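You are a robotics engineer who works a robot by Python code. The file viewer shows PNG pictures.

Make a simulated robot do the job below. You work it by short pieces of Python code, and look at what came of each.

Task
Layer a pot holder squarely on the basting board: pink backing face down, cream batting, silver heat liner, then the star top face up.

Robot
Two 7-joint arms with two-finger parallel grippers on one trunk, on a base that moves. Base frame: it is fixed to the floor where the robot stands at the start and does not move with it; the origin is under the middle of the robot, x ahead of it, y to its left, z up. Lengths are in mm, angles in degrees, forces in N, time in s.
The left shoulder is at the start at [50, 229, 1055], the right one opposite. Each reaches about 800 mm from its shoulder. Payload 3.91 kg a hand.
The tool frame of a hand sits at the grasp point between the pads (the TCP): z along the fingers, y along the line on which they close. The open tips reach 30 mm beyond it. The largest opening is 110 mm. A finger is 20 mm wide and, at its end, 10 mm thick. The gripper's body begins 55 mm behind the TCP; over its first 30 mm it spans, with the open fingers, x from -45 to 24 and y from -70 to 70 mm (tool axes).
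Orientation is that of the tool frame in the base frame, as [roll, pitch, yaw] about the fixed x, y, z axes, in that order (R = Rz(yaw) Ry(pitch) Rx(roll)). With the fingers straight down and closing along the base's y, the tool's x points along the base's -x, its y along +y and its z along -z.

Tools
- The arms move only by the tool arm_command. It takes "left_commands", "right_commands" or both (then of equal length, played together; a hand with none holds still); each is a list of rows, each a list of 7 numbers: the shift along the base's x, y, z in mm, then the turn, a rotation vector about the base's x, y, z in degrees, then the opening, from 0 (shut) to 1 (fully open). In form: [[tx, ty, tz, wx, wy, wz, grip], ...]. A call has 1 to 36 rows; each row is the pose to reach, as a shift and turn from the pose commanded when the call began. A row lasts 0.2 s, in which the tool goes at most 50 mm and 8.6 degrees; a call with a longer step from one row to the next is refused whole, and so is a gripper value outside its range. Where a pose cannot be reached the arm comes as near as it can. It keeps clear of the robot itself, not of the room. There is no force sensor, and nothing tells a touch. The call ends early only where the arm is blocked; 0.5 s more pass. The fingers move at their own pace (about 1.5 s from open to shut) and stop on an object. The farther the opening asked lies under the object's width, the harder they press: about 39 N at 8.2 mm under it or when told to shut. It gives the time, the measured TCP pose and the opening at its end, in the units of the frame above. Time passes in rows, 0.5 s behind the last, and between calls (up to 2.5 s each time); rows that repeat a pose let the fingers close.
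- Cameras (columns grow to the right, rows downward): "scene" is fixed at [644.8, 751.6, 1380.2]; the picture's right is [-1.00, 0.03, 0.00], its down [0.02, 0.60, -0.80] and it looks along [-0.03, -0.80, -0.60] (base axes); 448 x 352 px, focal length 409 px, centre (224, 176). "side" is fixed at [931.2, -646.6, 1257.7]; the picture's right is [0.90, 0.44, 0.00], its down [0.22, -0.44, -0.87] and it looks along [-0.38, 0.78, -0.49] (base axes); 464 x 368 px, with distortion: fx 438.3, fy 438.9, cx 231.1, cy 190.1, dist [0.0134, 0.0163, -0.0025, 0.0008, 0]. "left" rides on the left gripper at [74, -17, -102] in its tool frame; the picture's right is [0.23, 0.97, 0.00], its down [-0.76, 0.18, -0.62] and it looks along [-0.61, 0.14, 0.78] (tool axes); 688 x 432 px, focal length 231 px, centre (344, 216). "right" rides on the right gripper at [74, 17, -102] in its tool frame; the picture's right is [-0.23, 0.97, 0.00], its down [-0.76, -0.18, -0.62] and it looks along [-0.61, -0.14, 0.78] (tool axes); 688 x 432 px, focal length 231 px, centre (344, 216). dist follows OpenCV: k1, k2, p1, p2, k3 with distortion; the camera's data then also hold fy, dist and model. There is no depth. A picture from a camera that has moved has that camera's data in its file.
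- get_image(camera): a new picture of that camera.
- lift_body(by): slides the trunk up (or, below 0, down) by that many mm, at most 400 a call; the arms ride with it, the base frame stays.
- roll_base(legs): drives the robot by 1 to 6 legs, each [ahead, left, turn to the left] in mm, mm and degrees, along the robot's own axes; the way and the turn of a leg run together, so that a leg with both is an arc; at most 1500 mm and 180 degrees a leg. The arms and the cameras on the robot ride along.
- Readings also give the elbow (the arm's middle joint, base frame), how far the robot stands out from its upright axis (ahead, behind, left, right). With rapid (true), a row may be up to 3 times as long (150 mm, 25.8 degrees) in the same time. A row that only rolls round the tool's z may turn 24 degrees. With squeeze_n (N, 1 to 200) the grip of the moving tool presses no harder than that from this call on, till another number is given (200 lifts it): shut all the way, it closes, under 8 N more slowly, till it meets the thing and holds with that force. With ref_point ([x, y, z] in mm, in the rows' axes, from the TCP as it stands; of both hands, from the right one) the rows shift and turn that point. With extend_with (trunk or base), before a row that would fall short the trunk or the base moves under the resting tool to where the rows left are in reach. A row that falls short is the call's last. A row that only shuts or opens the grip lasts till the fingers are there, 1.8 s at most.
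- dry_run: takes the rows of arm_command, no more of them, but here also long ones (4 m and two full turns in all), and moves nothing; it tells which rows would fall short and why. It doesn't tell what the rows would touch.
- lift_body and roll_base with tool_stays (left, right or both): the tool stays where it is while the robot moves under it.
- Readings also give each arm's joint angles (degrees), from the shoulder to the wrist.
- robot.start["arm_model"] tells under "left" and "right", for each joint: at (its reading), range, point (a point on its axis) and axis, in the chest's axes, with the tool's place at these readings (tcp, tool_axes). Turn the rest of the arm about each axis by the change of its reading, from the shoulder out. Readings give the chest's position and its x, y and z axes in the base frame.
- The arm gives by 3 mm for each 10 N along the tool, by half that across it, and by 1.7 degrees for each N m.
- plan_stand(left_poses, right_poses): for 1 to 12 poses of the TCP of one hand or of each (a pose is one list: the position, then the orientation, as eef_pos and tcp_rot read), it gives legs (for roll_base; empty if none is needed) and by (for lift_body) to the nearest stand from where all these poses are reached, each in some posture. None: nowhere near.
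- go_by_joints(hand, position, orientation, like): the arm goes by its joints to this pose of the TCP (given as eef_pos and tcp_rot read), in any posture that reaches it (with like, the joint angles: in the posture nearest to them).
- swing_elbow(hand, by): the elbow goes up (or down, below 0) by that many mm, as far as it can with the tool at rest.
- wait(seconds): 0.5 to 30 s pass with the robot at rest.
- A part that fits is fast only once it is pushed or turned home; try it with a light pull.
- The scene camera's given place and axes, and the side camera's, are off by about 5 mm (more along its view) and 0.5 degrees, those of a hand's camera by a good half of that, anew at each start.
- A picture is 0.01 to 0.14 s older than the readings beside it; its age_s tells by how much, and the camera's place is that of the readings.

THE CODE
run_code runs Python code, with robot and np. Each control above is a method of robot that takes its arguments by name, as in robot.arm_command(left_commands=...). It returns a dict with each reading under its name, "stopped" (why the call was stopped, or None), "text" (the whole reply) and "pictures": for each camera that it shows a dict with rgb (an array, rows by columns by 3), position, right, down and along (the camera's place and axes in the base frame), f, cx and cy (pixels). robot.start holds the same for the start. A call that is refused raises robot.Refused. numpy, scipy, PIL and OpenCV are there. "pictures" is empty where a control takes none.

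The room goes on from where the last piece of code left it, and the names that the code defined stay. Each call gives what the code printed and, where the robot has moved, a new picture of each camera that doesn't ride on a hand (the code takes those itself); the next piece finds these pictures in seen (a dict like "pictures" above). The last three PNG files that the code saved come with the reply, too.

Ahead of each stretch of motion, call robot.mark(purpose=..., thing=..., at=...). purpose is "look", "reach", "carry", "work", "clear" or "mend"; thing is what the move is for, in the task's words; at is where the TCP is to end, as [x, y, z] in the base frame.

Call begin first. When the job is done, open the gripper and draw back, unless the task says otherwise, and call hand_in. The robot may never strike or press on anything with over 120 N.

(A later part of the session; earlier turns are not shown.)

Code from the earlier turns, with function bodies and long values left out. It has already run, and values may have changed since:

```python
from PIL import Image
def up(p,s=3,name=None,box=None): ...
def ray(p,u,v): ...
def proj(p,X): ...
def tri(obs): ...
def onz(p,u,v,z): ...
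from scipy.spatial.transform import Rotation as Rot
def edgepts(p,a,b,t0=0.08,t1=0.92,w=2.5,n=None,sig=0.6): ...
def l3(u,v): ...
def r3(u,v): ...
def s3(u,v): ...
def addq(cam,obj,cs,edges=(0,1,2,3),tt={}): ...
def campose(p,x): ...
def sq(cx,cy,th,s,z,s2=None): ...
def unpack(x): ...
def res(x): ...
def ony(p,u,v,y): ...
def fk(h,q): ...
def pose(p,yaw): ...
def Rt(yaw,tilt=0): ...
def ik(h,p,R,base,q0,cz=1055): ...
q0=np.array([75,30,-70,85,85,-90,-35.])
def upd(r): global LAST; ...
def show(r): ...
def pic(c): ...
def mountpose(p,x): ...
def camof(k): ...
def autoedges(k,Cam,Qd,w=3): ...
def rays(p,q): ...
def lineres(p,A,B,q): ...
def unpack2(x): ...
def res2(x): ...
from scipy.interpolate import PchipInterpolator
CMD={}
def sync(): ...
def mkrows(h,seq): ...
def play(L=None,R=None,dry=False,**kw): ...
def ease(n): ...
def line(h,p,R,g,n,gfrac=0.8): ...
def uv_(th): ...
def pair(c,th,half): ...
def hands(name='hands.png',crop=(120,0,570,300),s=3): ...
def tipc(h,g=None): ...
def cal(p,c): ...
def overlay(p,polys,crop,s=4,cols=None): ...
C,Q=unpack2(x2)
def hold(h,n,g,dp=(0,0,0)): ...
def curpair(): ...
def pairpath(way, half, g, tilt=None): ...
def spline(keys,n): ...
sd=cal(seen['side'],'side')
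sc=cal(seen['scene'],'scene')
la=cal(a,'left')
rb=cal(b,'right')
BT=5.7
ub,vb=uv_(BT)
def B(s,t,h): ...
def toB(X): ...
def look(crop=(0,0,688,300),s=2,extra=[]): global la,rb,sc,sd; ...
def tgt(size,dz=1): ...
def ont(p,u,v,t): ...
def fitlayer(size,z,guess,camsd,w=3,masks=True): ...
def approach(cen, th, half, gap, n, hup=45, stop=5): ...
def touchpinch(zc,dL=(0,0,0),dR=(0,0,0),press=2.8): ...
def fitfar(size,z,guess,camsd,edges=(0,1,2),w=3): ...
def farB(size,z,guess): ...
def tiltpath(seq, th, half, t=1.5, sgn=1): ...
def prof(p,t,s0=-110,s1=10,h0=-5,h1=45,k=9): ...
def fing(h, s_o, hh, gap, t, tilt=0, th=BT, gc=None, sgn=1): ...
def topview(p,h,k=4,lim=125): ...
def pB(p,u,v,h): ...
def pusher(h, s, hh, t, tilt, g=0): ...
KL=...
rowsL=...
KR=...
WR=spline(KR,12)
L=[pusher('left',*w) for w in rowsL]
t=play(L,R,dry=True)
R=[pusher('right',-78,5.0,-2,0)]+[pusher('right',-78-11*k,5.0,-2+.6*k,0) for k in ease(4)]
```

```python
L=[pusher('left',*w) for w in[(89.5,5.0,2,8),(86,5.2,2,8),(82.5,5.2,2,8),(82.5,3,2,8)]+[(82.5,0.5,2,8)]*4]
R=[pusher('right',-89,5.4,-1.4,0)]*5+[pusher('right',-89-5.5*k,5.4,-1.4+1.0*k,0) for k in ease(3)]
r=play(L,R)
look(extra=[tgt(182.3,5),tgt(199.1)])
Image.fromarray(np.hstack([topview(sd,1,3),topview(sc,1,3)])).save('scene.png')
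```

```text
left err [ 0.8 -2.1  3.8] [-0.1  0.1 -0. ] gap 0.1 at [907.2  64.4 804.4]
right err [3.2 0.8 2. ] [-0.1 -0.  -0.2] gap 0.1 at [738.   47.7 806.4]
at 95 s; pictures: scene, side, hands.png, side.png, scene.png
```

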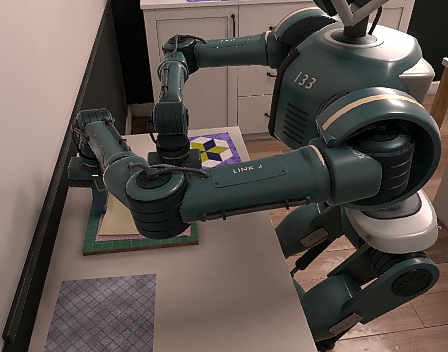

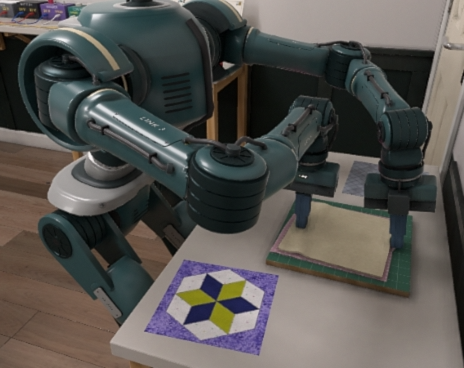

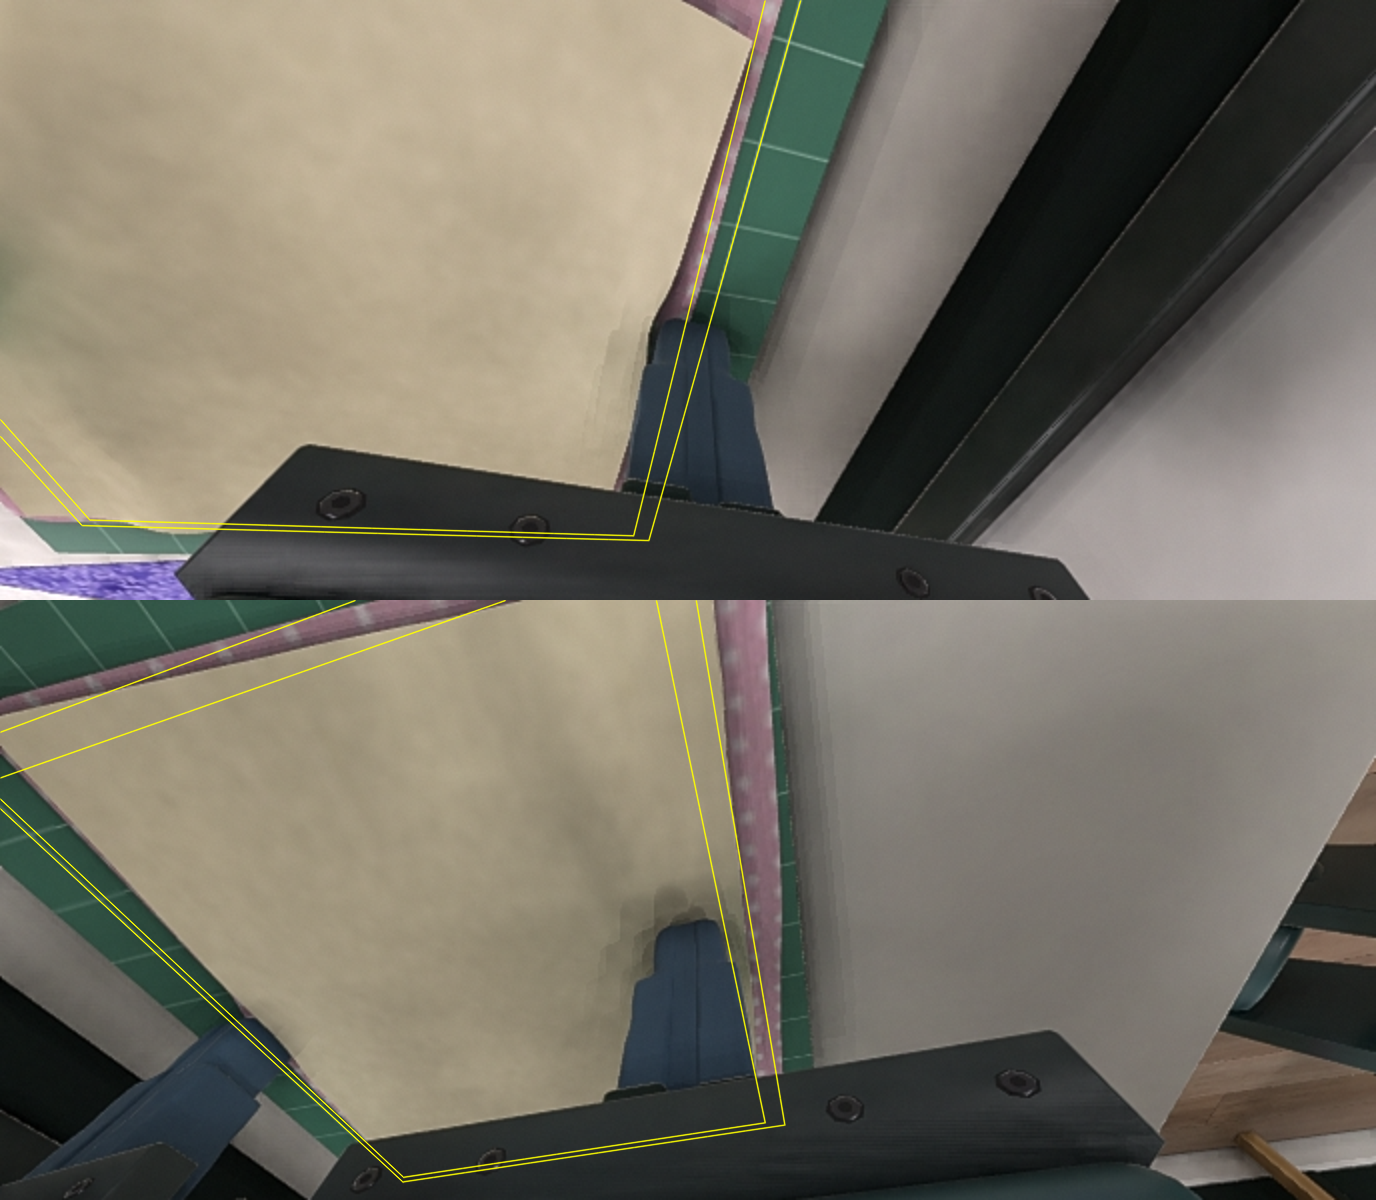

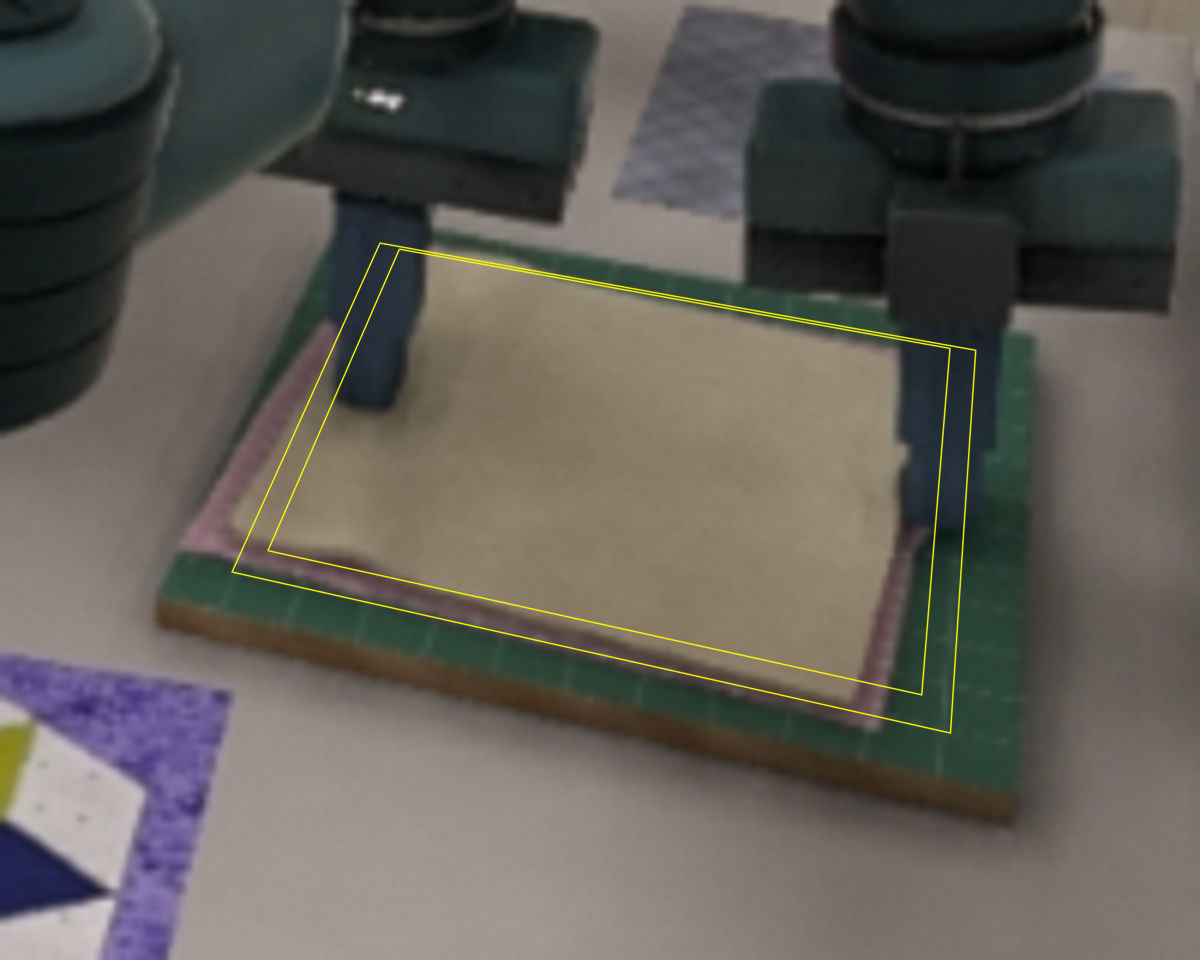

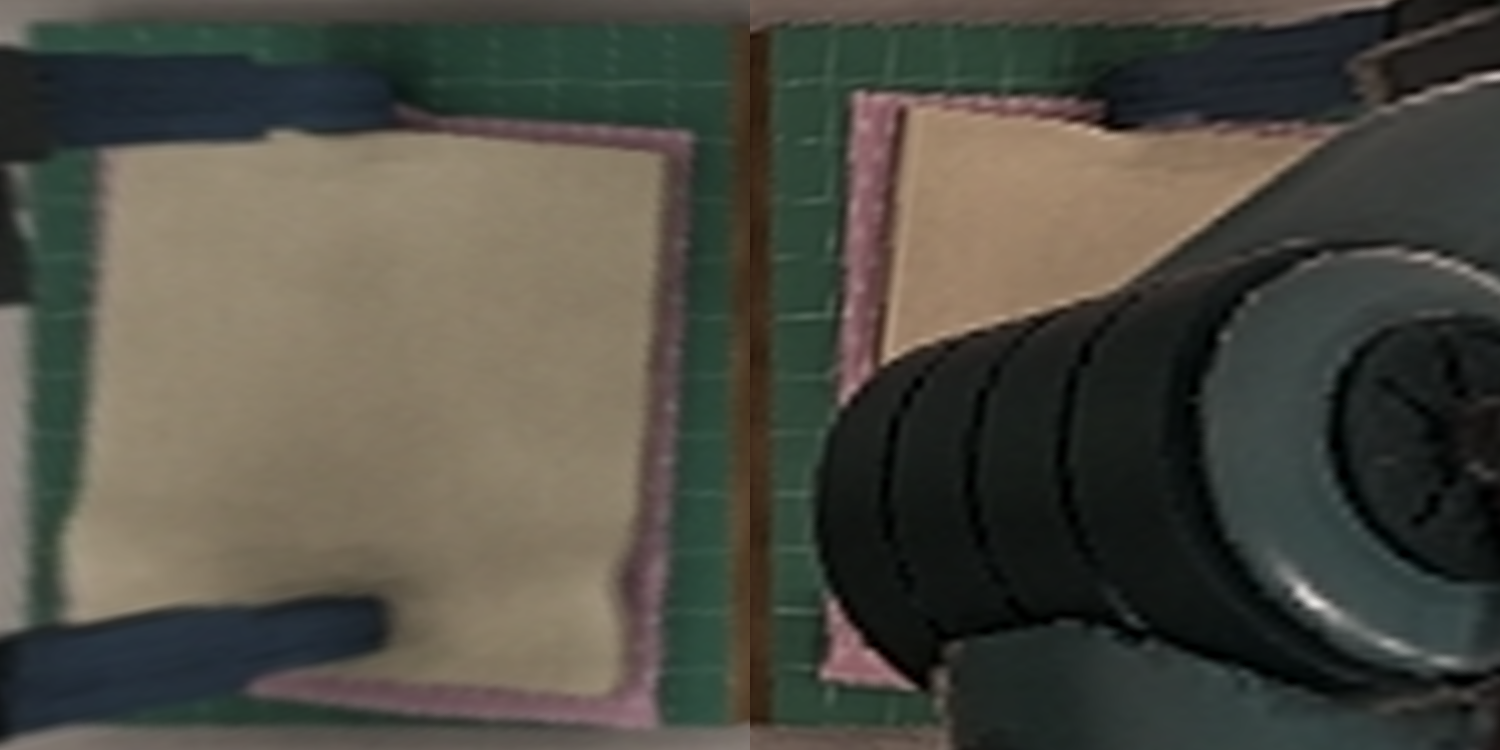

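```python
def rel(h,ds,dt,dz,dyaw,ks):
    c=CMD[h];return [(c['p']+(ub*ds+vb*dt)*k+[0,0,dz],Rot.from_euler('z',dyaw*k,degrees=True).as_matrix()@c['R'],c['g']) for k in ks]
r=play(rel('left',9.6,8.4,1.0,3.5,ease(5)),rel('right',11.3,-2.6,0,3.5,ease(5)))
look(extra=[tgt(182.3,5),tgt(199.1)])
Image.fromarray(np.hstack([topview(sd,1,3),topview(sc,1,3)])).save('scene.png')
```

```text
left err [-1.4 -1.9  1.5] [0.2 0.3 0.1] gap 0.1 at [913.7  73.9 803.1]
right err [1.1 0.4 2.9] [-0.1 -0.1 -0.2] gap 0.1 at [747.4  45.9 807.3]
at 96 s; pictures: scene, side, hands.png, side.png, scene.png
```

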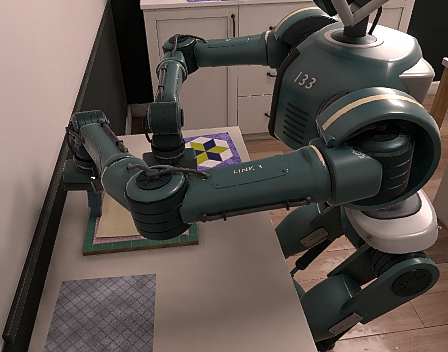

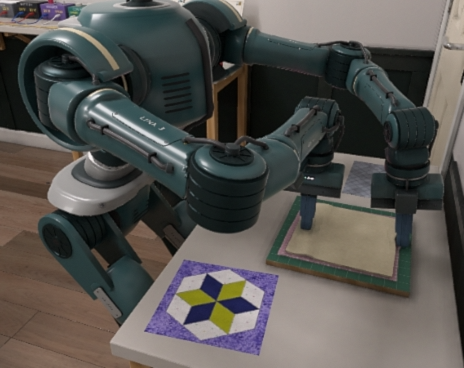

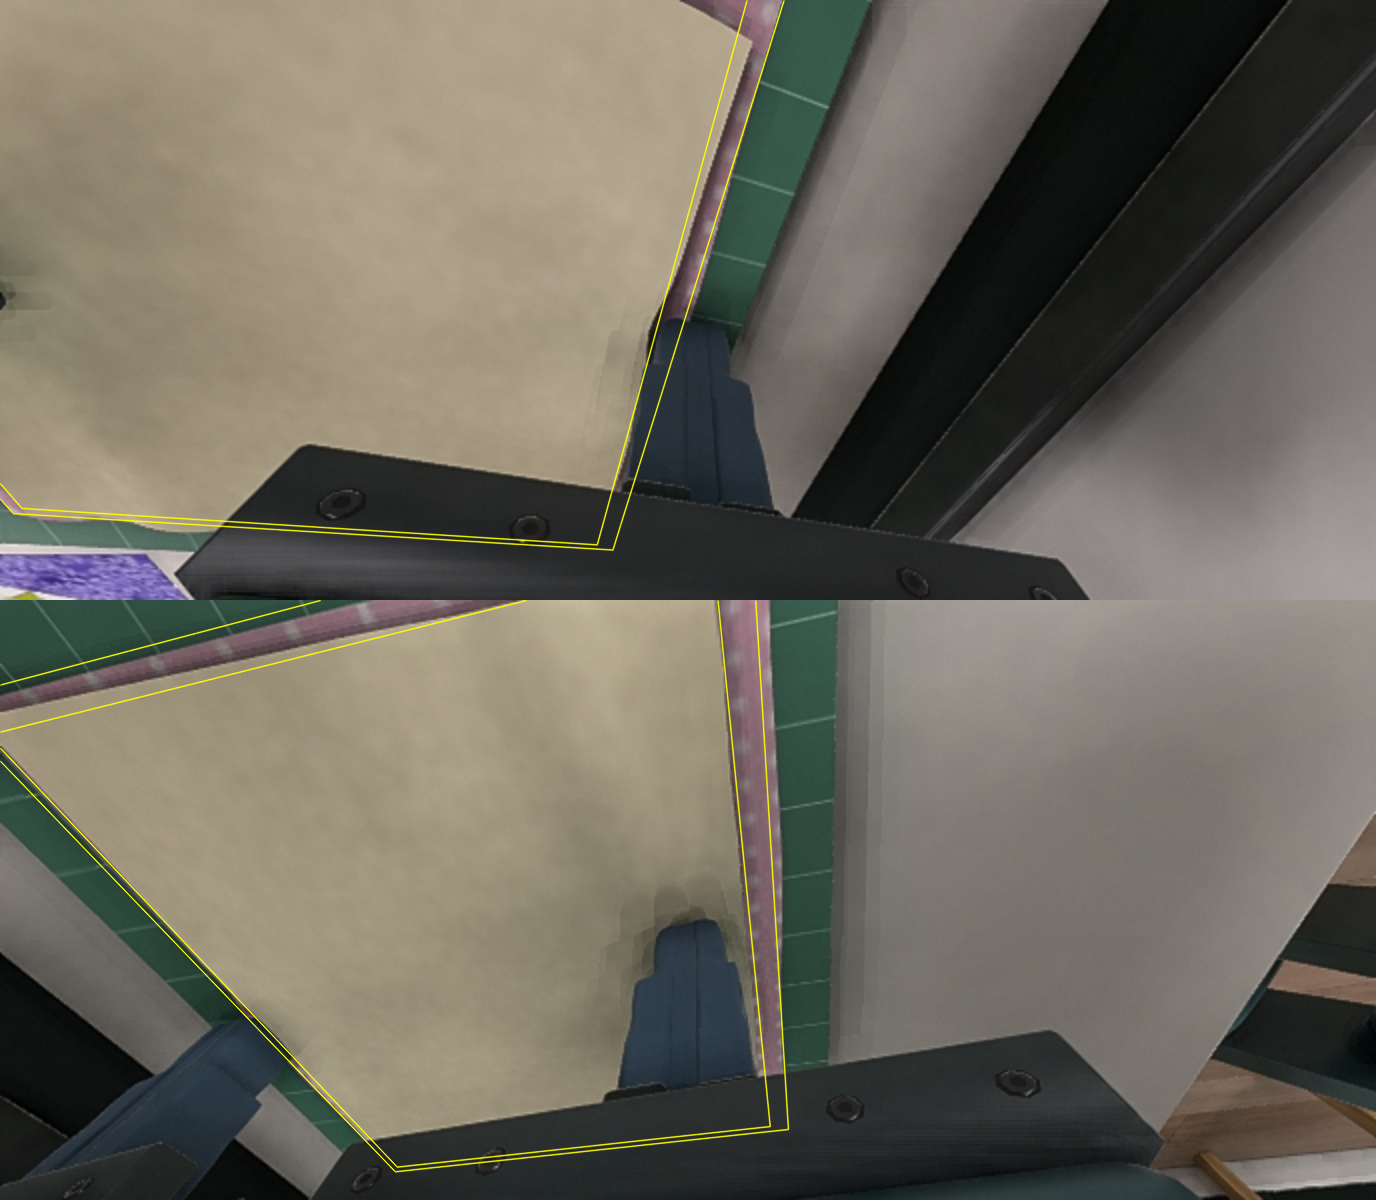

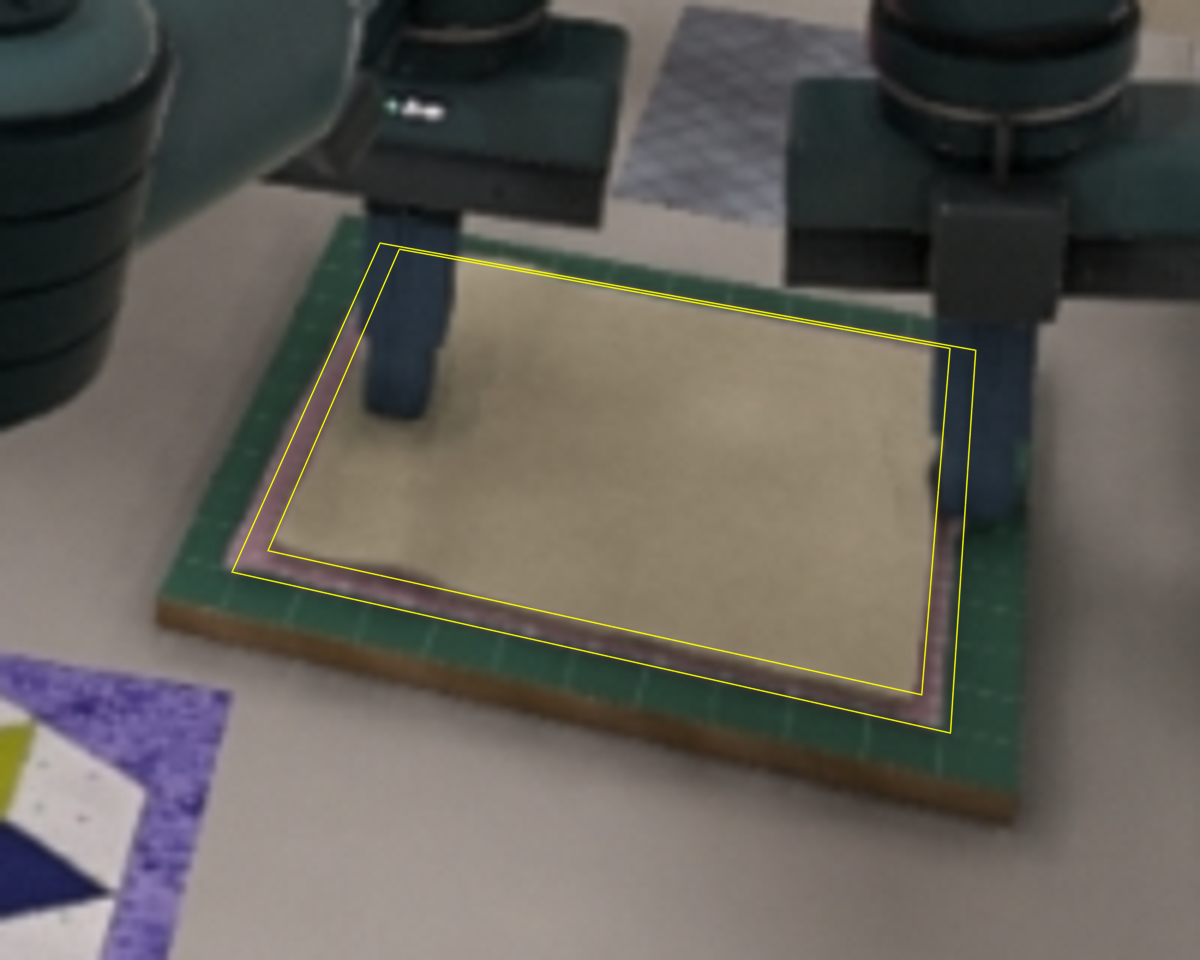

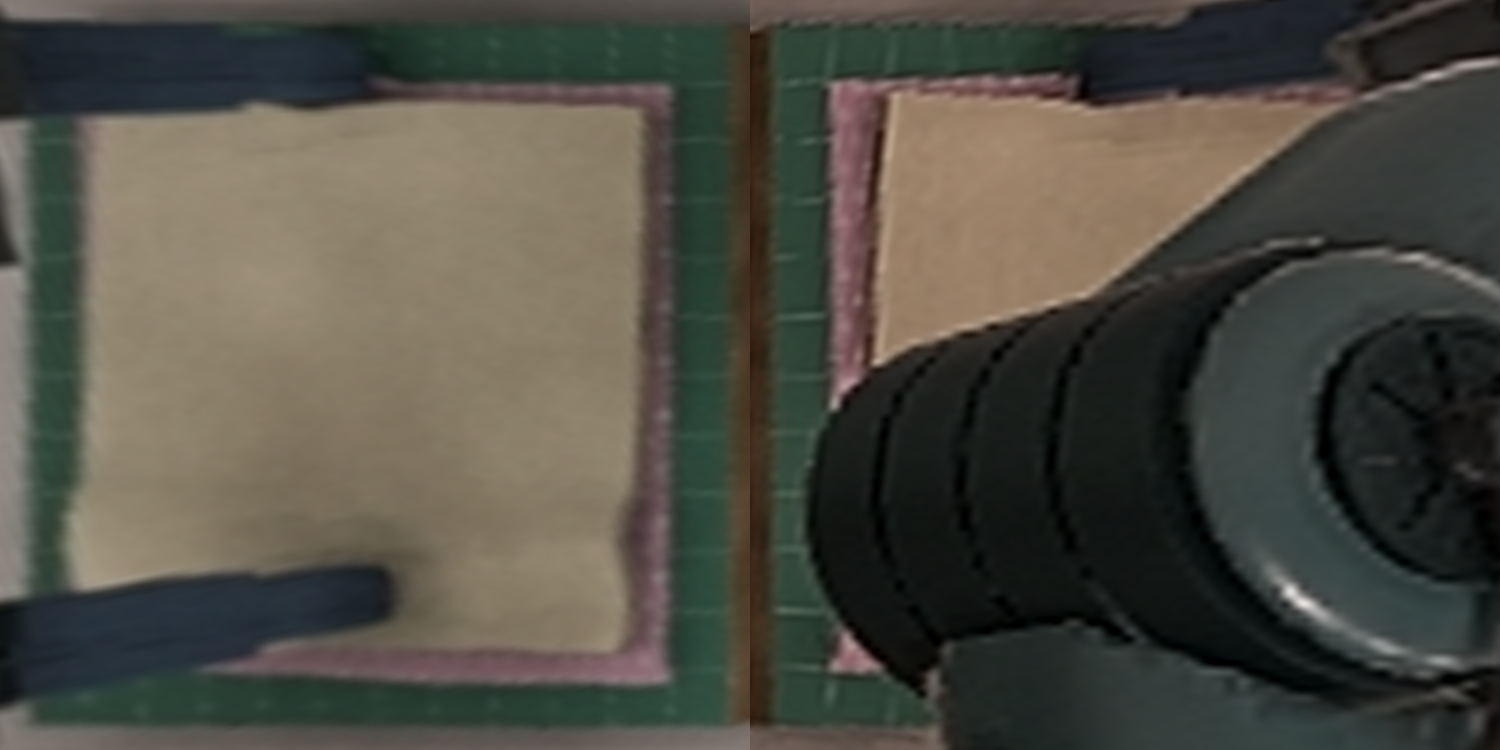

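```python
from scipy.spatial.transform import Slerp
def via(h,keys,Rend,gend,n,r0=.15,g0=.2):
    c=CMD[h];W=spline([c['p']]+list(keys),n);rv=Rot.from_matrix(Rend@c['R'].T).as_rotvec();out=[]
    for i,w in enumerate(W):
        f=(i+1)/n
        out.append((w,Rot.from_rotvec(rv*np.clip((f-r0)/.6,0,1)).as_matrix()@c['R'],c['g']+(gend-c['g'])*np.clip((f-g0)/.4,0,1)))
    return out
ths=3.75;u,v=uv_(ths);cs=np.array([853.9,328.72,790.7])-u*(88.9-27.5)
(pL,RL),(pR,RR)=pair(cs+[0,0,6],ths,76)
pR=pR-u*0
cl,cr=CMD['left']['p'],CMD['right']['p']
L=via('left',[cl+ub*2+[0,0,14],cl+[-6,25,42],[865,220,855],[800,365,840],pL],RL,38/110,13)
R=via('right',[cr+[0,0,14],cr+[-4,8,38],[745,110,848],[778,222,835],pR],RR,38/110,13)
print([round(np.linalg.norm(a[0]-b[0])) for a,b in zip(L,R)]);print([(a[0]-b[0]).round(0).tolist() for a,b in zip(L,R)])
print(play(L,R,dry=True))
for z in(790,960): print(ik('right',pR*[1,1,0]+[0,0,z],RR,(377.5,52,1.2),q0)[:2])
```

```text
[174, 174, 171, 164, 154, 145, 135, 128, 127, 133, 140, 147, 152]
[[171.0, 31.0, 3.0], [168.0, 44.0, 5.0], [161.0, 58.0, 3.0], [149.0, 67.0, 4.0], [135.0, 75.0, 6.0], [117.0, 86.0, 8.0], [95.0, 96.0, 8.0], [70.0, 107.0, 9.0], [46.0, 118.0, 9.0], [26.0, 130.0, 8.0], [10.0, 140.0, 11.0], [-1.0, 147.0, 6.0], [-10.0, 152.0, 0.0]]
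every row is in reach
(array([ 75.34, -21.98, -84.8 ,  52.25,  72.7 , -90.02, -18.93]), np.float64(0.0002732584995621764))
(array([  96.69,  -23.  ,  -77.76,   50.75,   88.7 , -101.33,  -18.26]), np.float64(0.0005937826596285206))
at 96 s; pictures: scene, side
```

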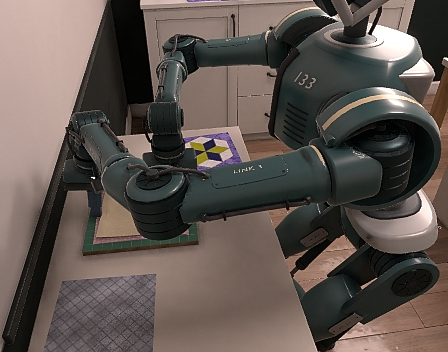

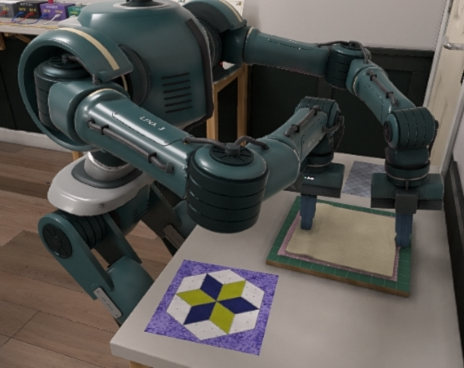

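```python
L=via('left',[cl+ub*2+[0,0,14],cl+[-4,25,42],[880,220,855],[812,375,840],pL],RL,38/110,12);L+=[L[-1]]
L=[(cl+ub*1+[0,0,9],CMD['left']['R'],0)]+L[:-1]
Rr=via('right',[cr+[0,0,16],cr+[-8,2,40],[735,95,850],[770,215,838],pR],RR,38/110,13)
# the right hand starts gently and catches up
W=PchipInterpolator(np.arange(14),np.array([cr]+[a[0] for a in Rr]))(13*(np.arange(1,14)/13)**1.3)
W[0]=cr+[0,0,8]
R=[(w,a[1],a[2]) for w,a in zip(W,Rr)]
print([(a[0]-b[0]).round(0).tolist() for a,b in zip(L,R)])
print([round(np.linalg.norm(L[i+1][0]-L[i][0])) for i in range(12)],[round(np.linalg.norm(R[i+1][0]-R[i][0])) for i in range(12)])
t=play(L,R,dry=True);print(t)
if t.startswith('every'):
    robot.mark(purpose='reach',thing='silver heat liner',at=[float(a) for a in cs])
    r=play(L,R);show(r)
    look(crop=(150,60,550,280),s=3,extra=[Q['silv'],tgt(182.3,5),tgt(199.1)])
```

```text
[[170.0, 30.0, -2.0], [171.0, 32.0, 2.0], [169.0, 52.0, 7.0], [167.0, 76.0, 3.0], [160.0, 94.0, 4.0], [150.0, 107.0, 5.0], [134.0, 119.0, 5.0], [110.0, 131.0, 6.0], [83.0, 141.0, 5.0], [56.0, 148.0, 5.0], [31.0, 152.0, 8.0], [8.0, 152.0, 5.0], [-10.0, 152.0, 0.0]]
[11, 30, 29, 38, 43, 43, 45, 43, 36, 26, 27, 24] [7, 16, 11, 20, 28, 29, 31, 31, 27, 23, 25, 20]
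every row is in reach
left err [ 0.   0.2 -0.8] [-0.1 -0.2 -0. ] gap 37.5 at [787.7 400.7 795.9]
right err [ 1.6 -0.8  0.4] [ 0.  -0.1  0.2] gap 38.3 at [799.2 248.1 797.1]
stopped None t 99.4 base [377.5, 51.0, 1.2] chest [377.3, 54.5, 1055.0]
left [787.7, 400.7, 795.9] [179.8, 0.1, 93.7] 37.5 [79.2, 69.1, -89.5, 108.3, 83.3, -82.0, -48.0] [543.4, 571.8, 1032.5]
right [799.2, 248.1, 797.1] [-179.9, 0.0, -86.0] 38.3 [81.3, -21.2, -92.2, 53.0, 82.9, -86.0, -17.9] [707.0, -36.5, 1008.6]
at 99 s; pictures: scene, side, hands.png, side.png, scene.png
```

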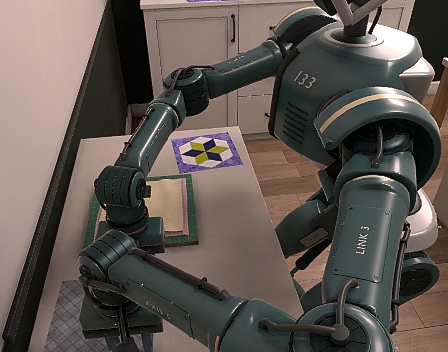

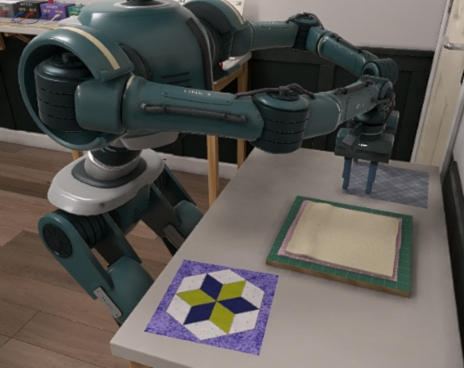

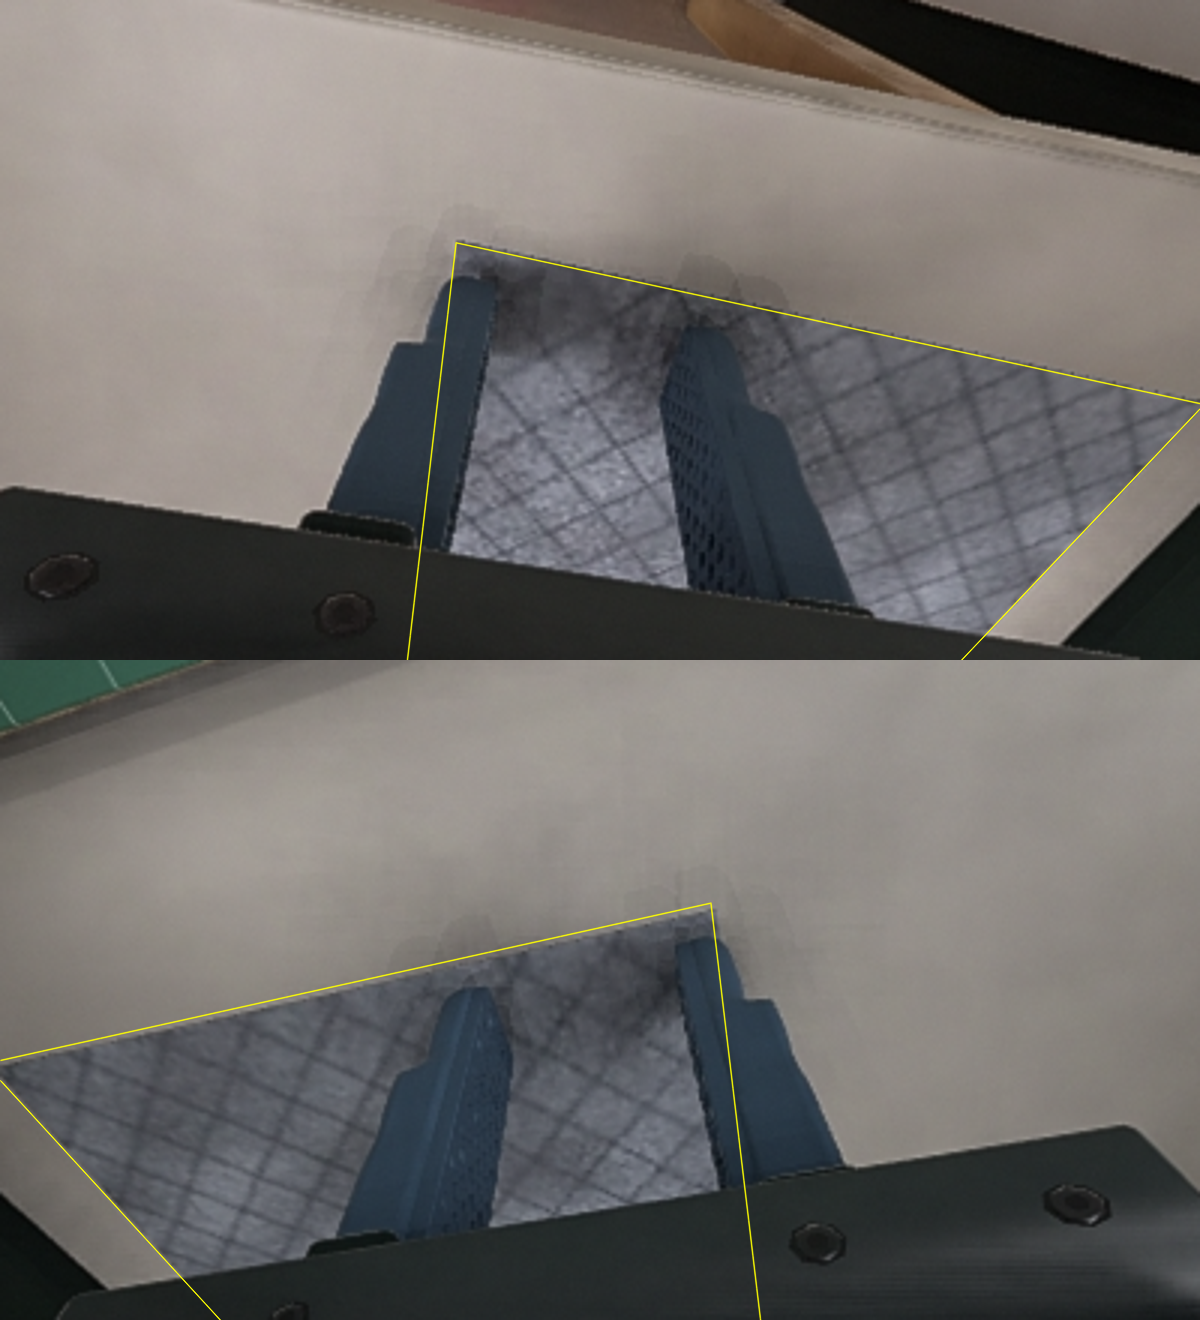

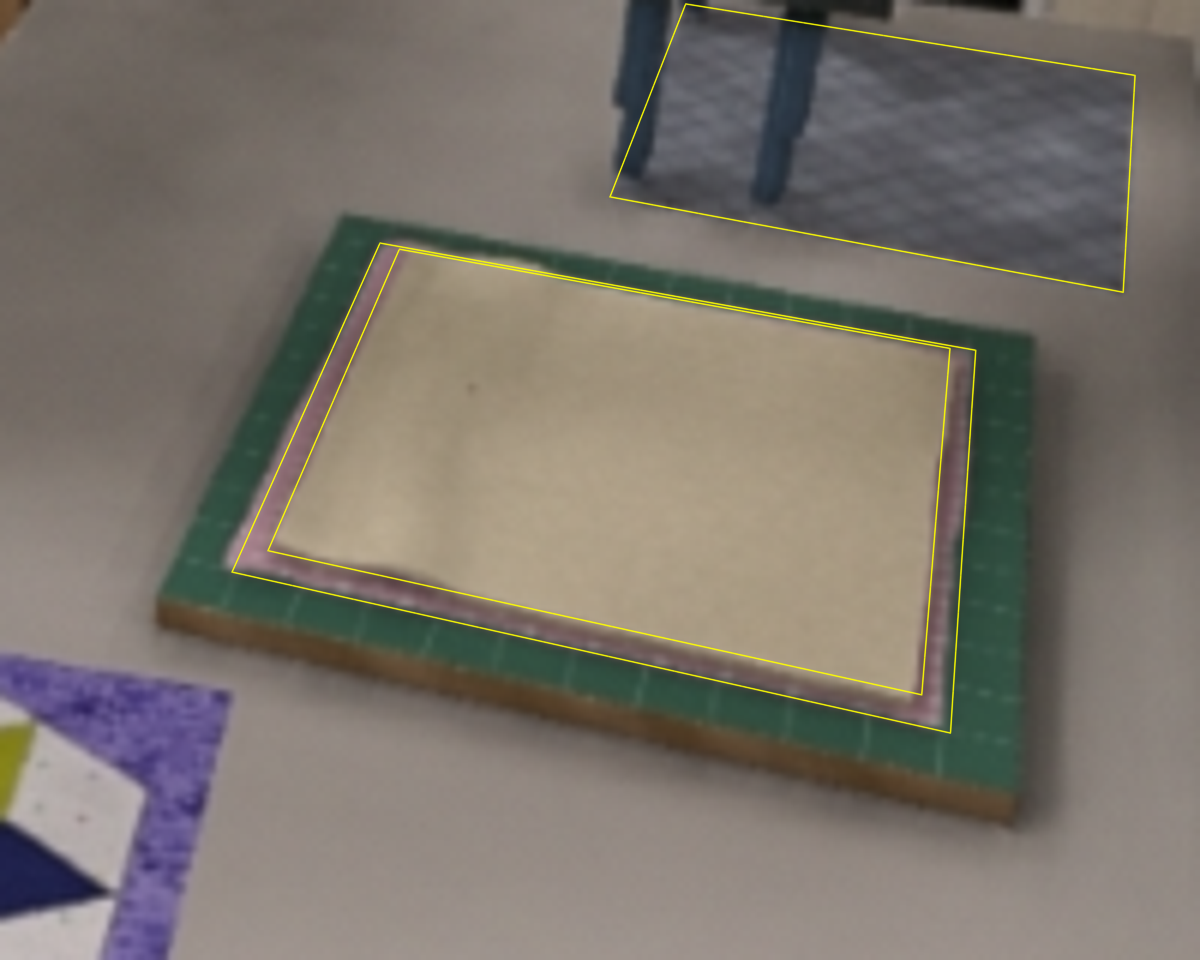

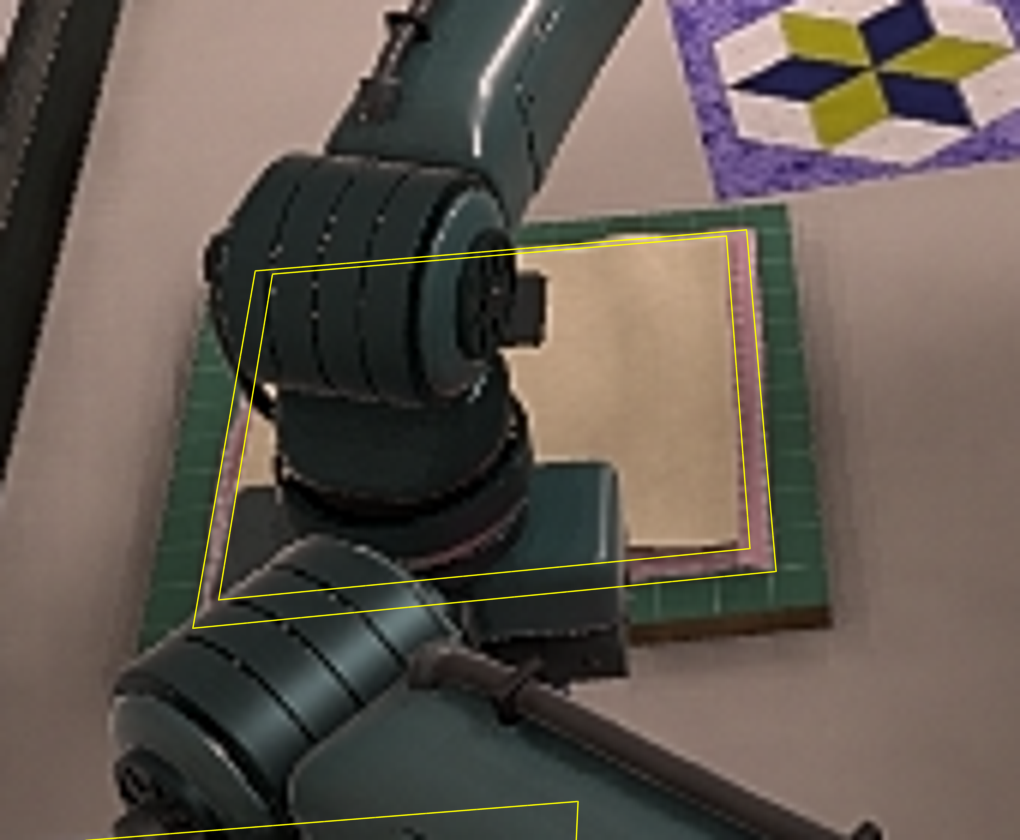

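```python
r=touchpinch(790.7,dL=(1,0,0),dR=(.5,0,0))
look(crop=(200,80,500,240),s=4)
gs_=fitfar(177.75,757.9,(845,328,3.75),{'l':la,'r':rb,'side':sd},w=5);print(gs_)
c0,t0,hf=curpair();u,v=uv_(gs_[2]);print(c0,t0,hf,'far edge from grip',(np.r_[gs_[:2],0]-c0)@u+88.9,'lat',(np.r_[gs_[:2],0]-c0)@v)
```

```text
left err [-0.6  0.1  3.2] [ 0.  -0.2 -0. ] gap 1.6 at [788.1 400.6 791.1]
right err [ 1.3 -1.1  2.9] [ 0.3 -0.1 -0.1] gap 1.7 at [799.4 247.8 790.8]
[845.95 328.49   4.  ]
[793.38 324.7  787.9 ] 3.561890781706835 75.98405873003401 far edge from grip 141.60875025557038 lat 0.10459568789380204
at 103 s; pictures: scene, side, hands.png, side.png, scene.png
```

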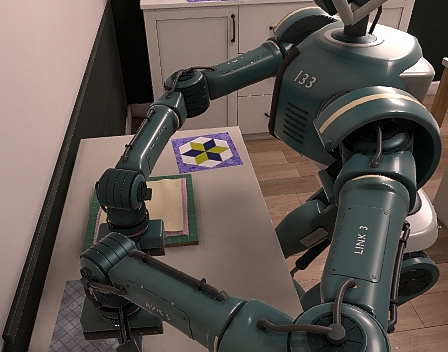

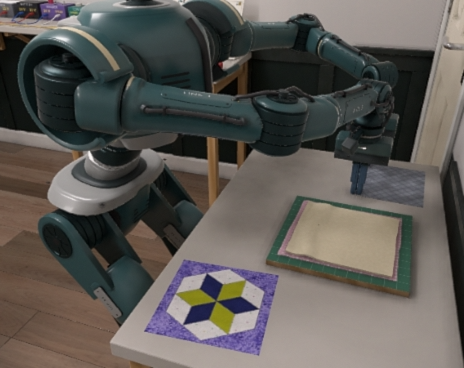

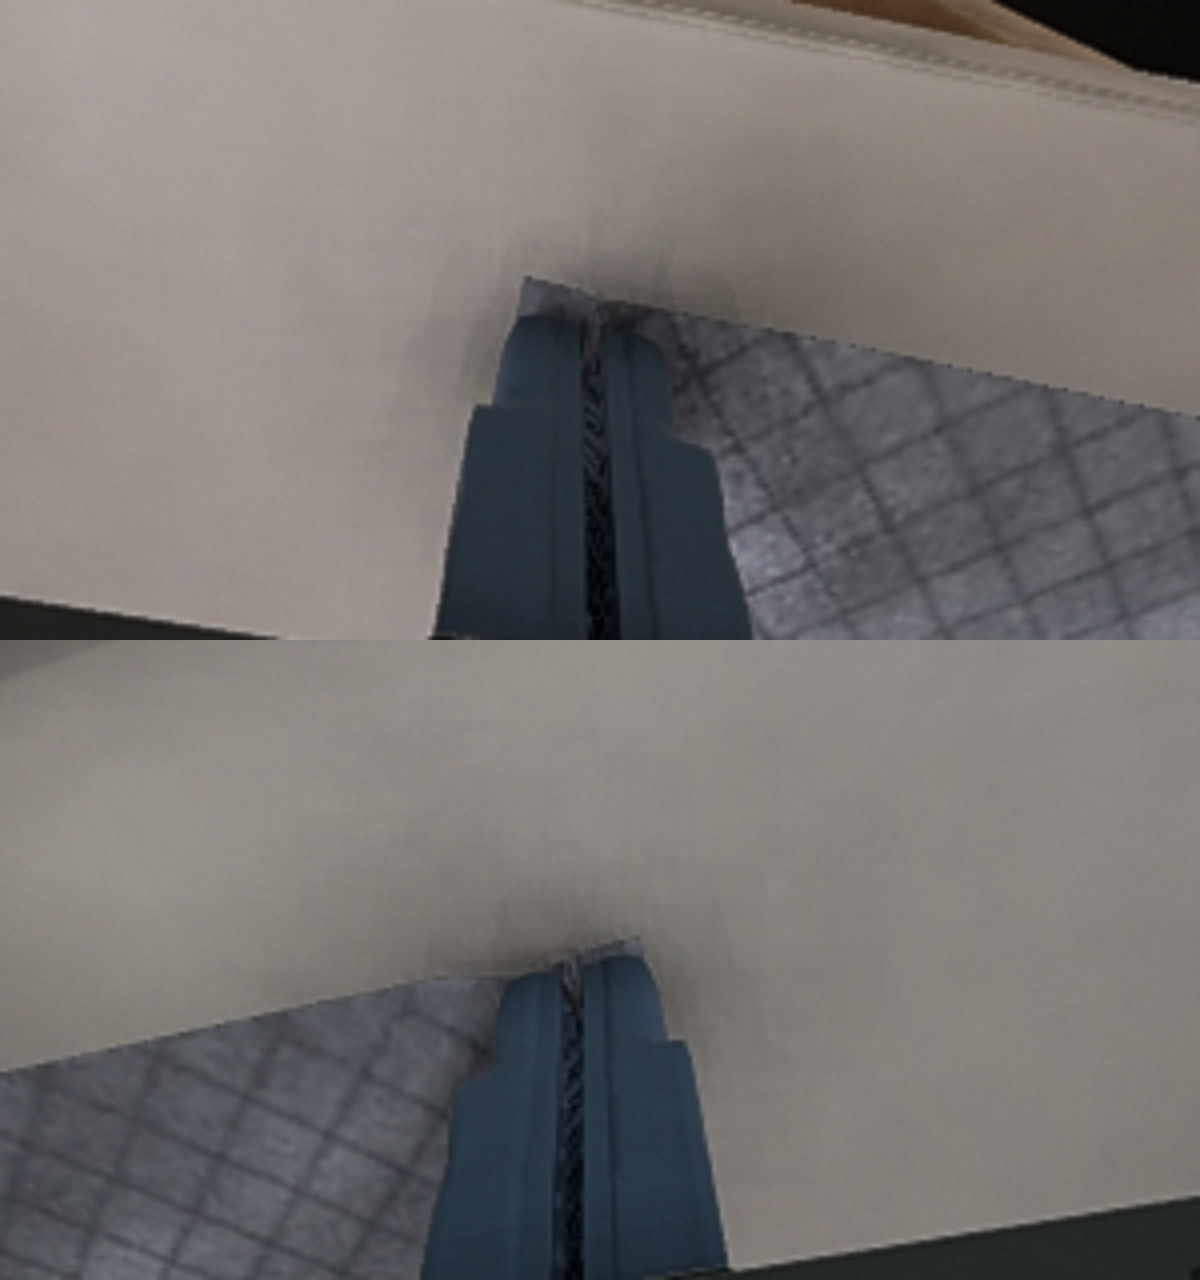

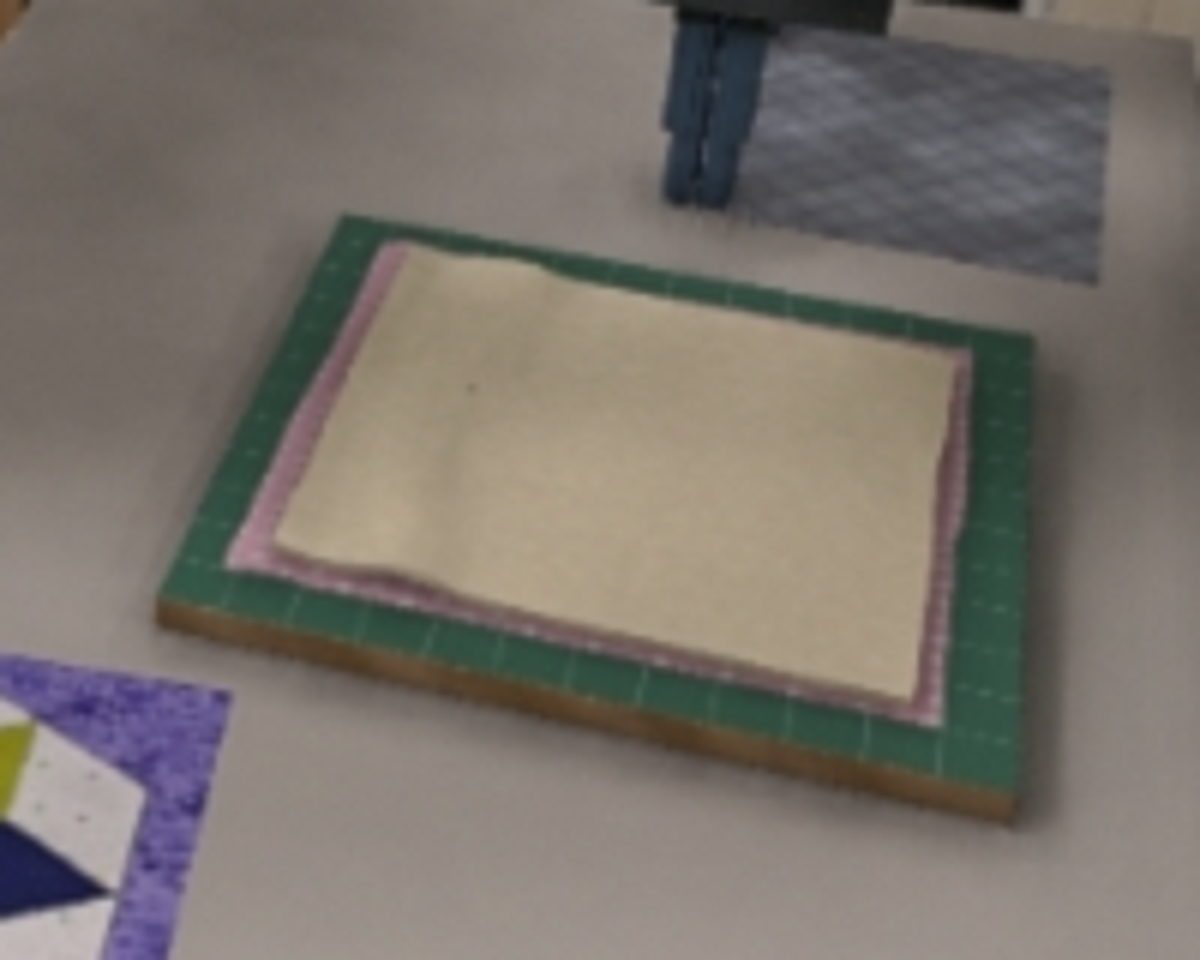

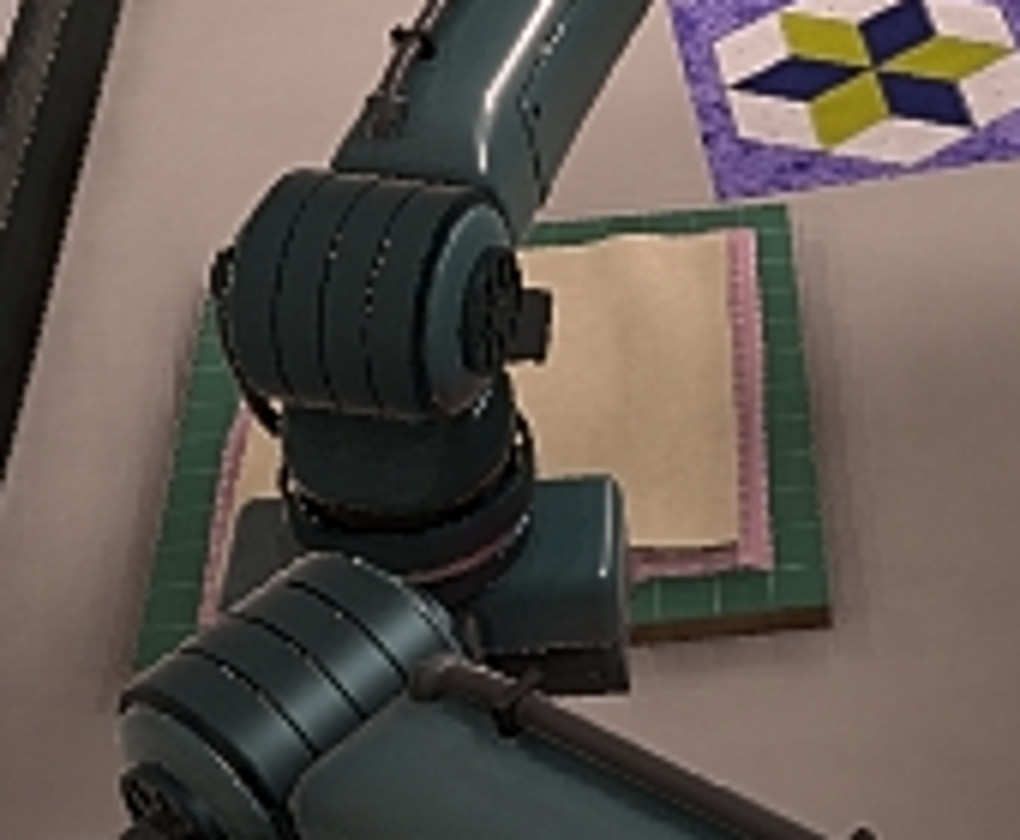

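```python
half=hf-0.4
W=spline([[*c0,t0],[*(c0+u*4+[0,-4,60]),t0],[*(c0+u*14+[0,-26,145]),t0],[826,245,973,4.5],[*B(76,70,176),5.3],[*B(89,0.5,163),BT-.3]],16)
L,R=pairpath([(w[:3],w[3]) for w in W],half,0)
t=play(L,R,dry=True);print(t)
if t.startswith('every'):
    robot.mark(purpose='carry',thing='silver heat liner',at=[float(a) for a in B(-53,0,9)])
    r=play(L,R)
    look(extra=[tgt(177.75,6)])
```

```text
every row is in reach
left err [ 0.3 -1.6 -0.7] [ 0.2  0.  -0. ] gap 1.6 at [900.5 138.7 961.3]
right err [1.9 0.6 0.4] [0.1 0.1 0.1] gap 1.7 at [916.4  -9.6 962.4]
at 106 s; pictures: scene, side, hands.png, side.png, scene.png
```

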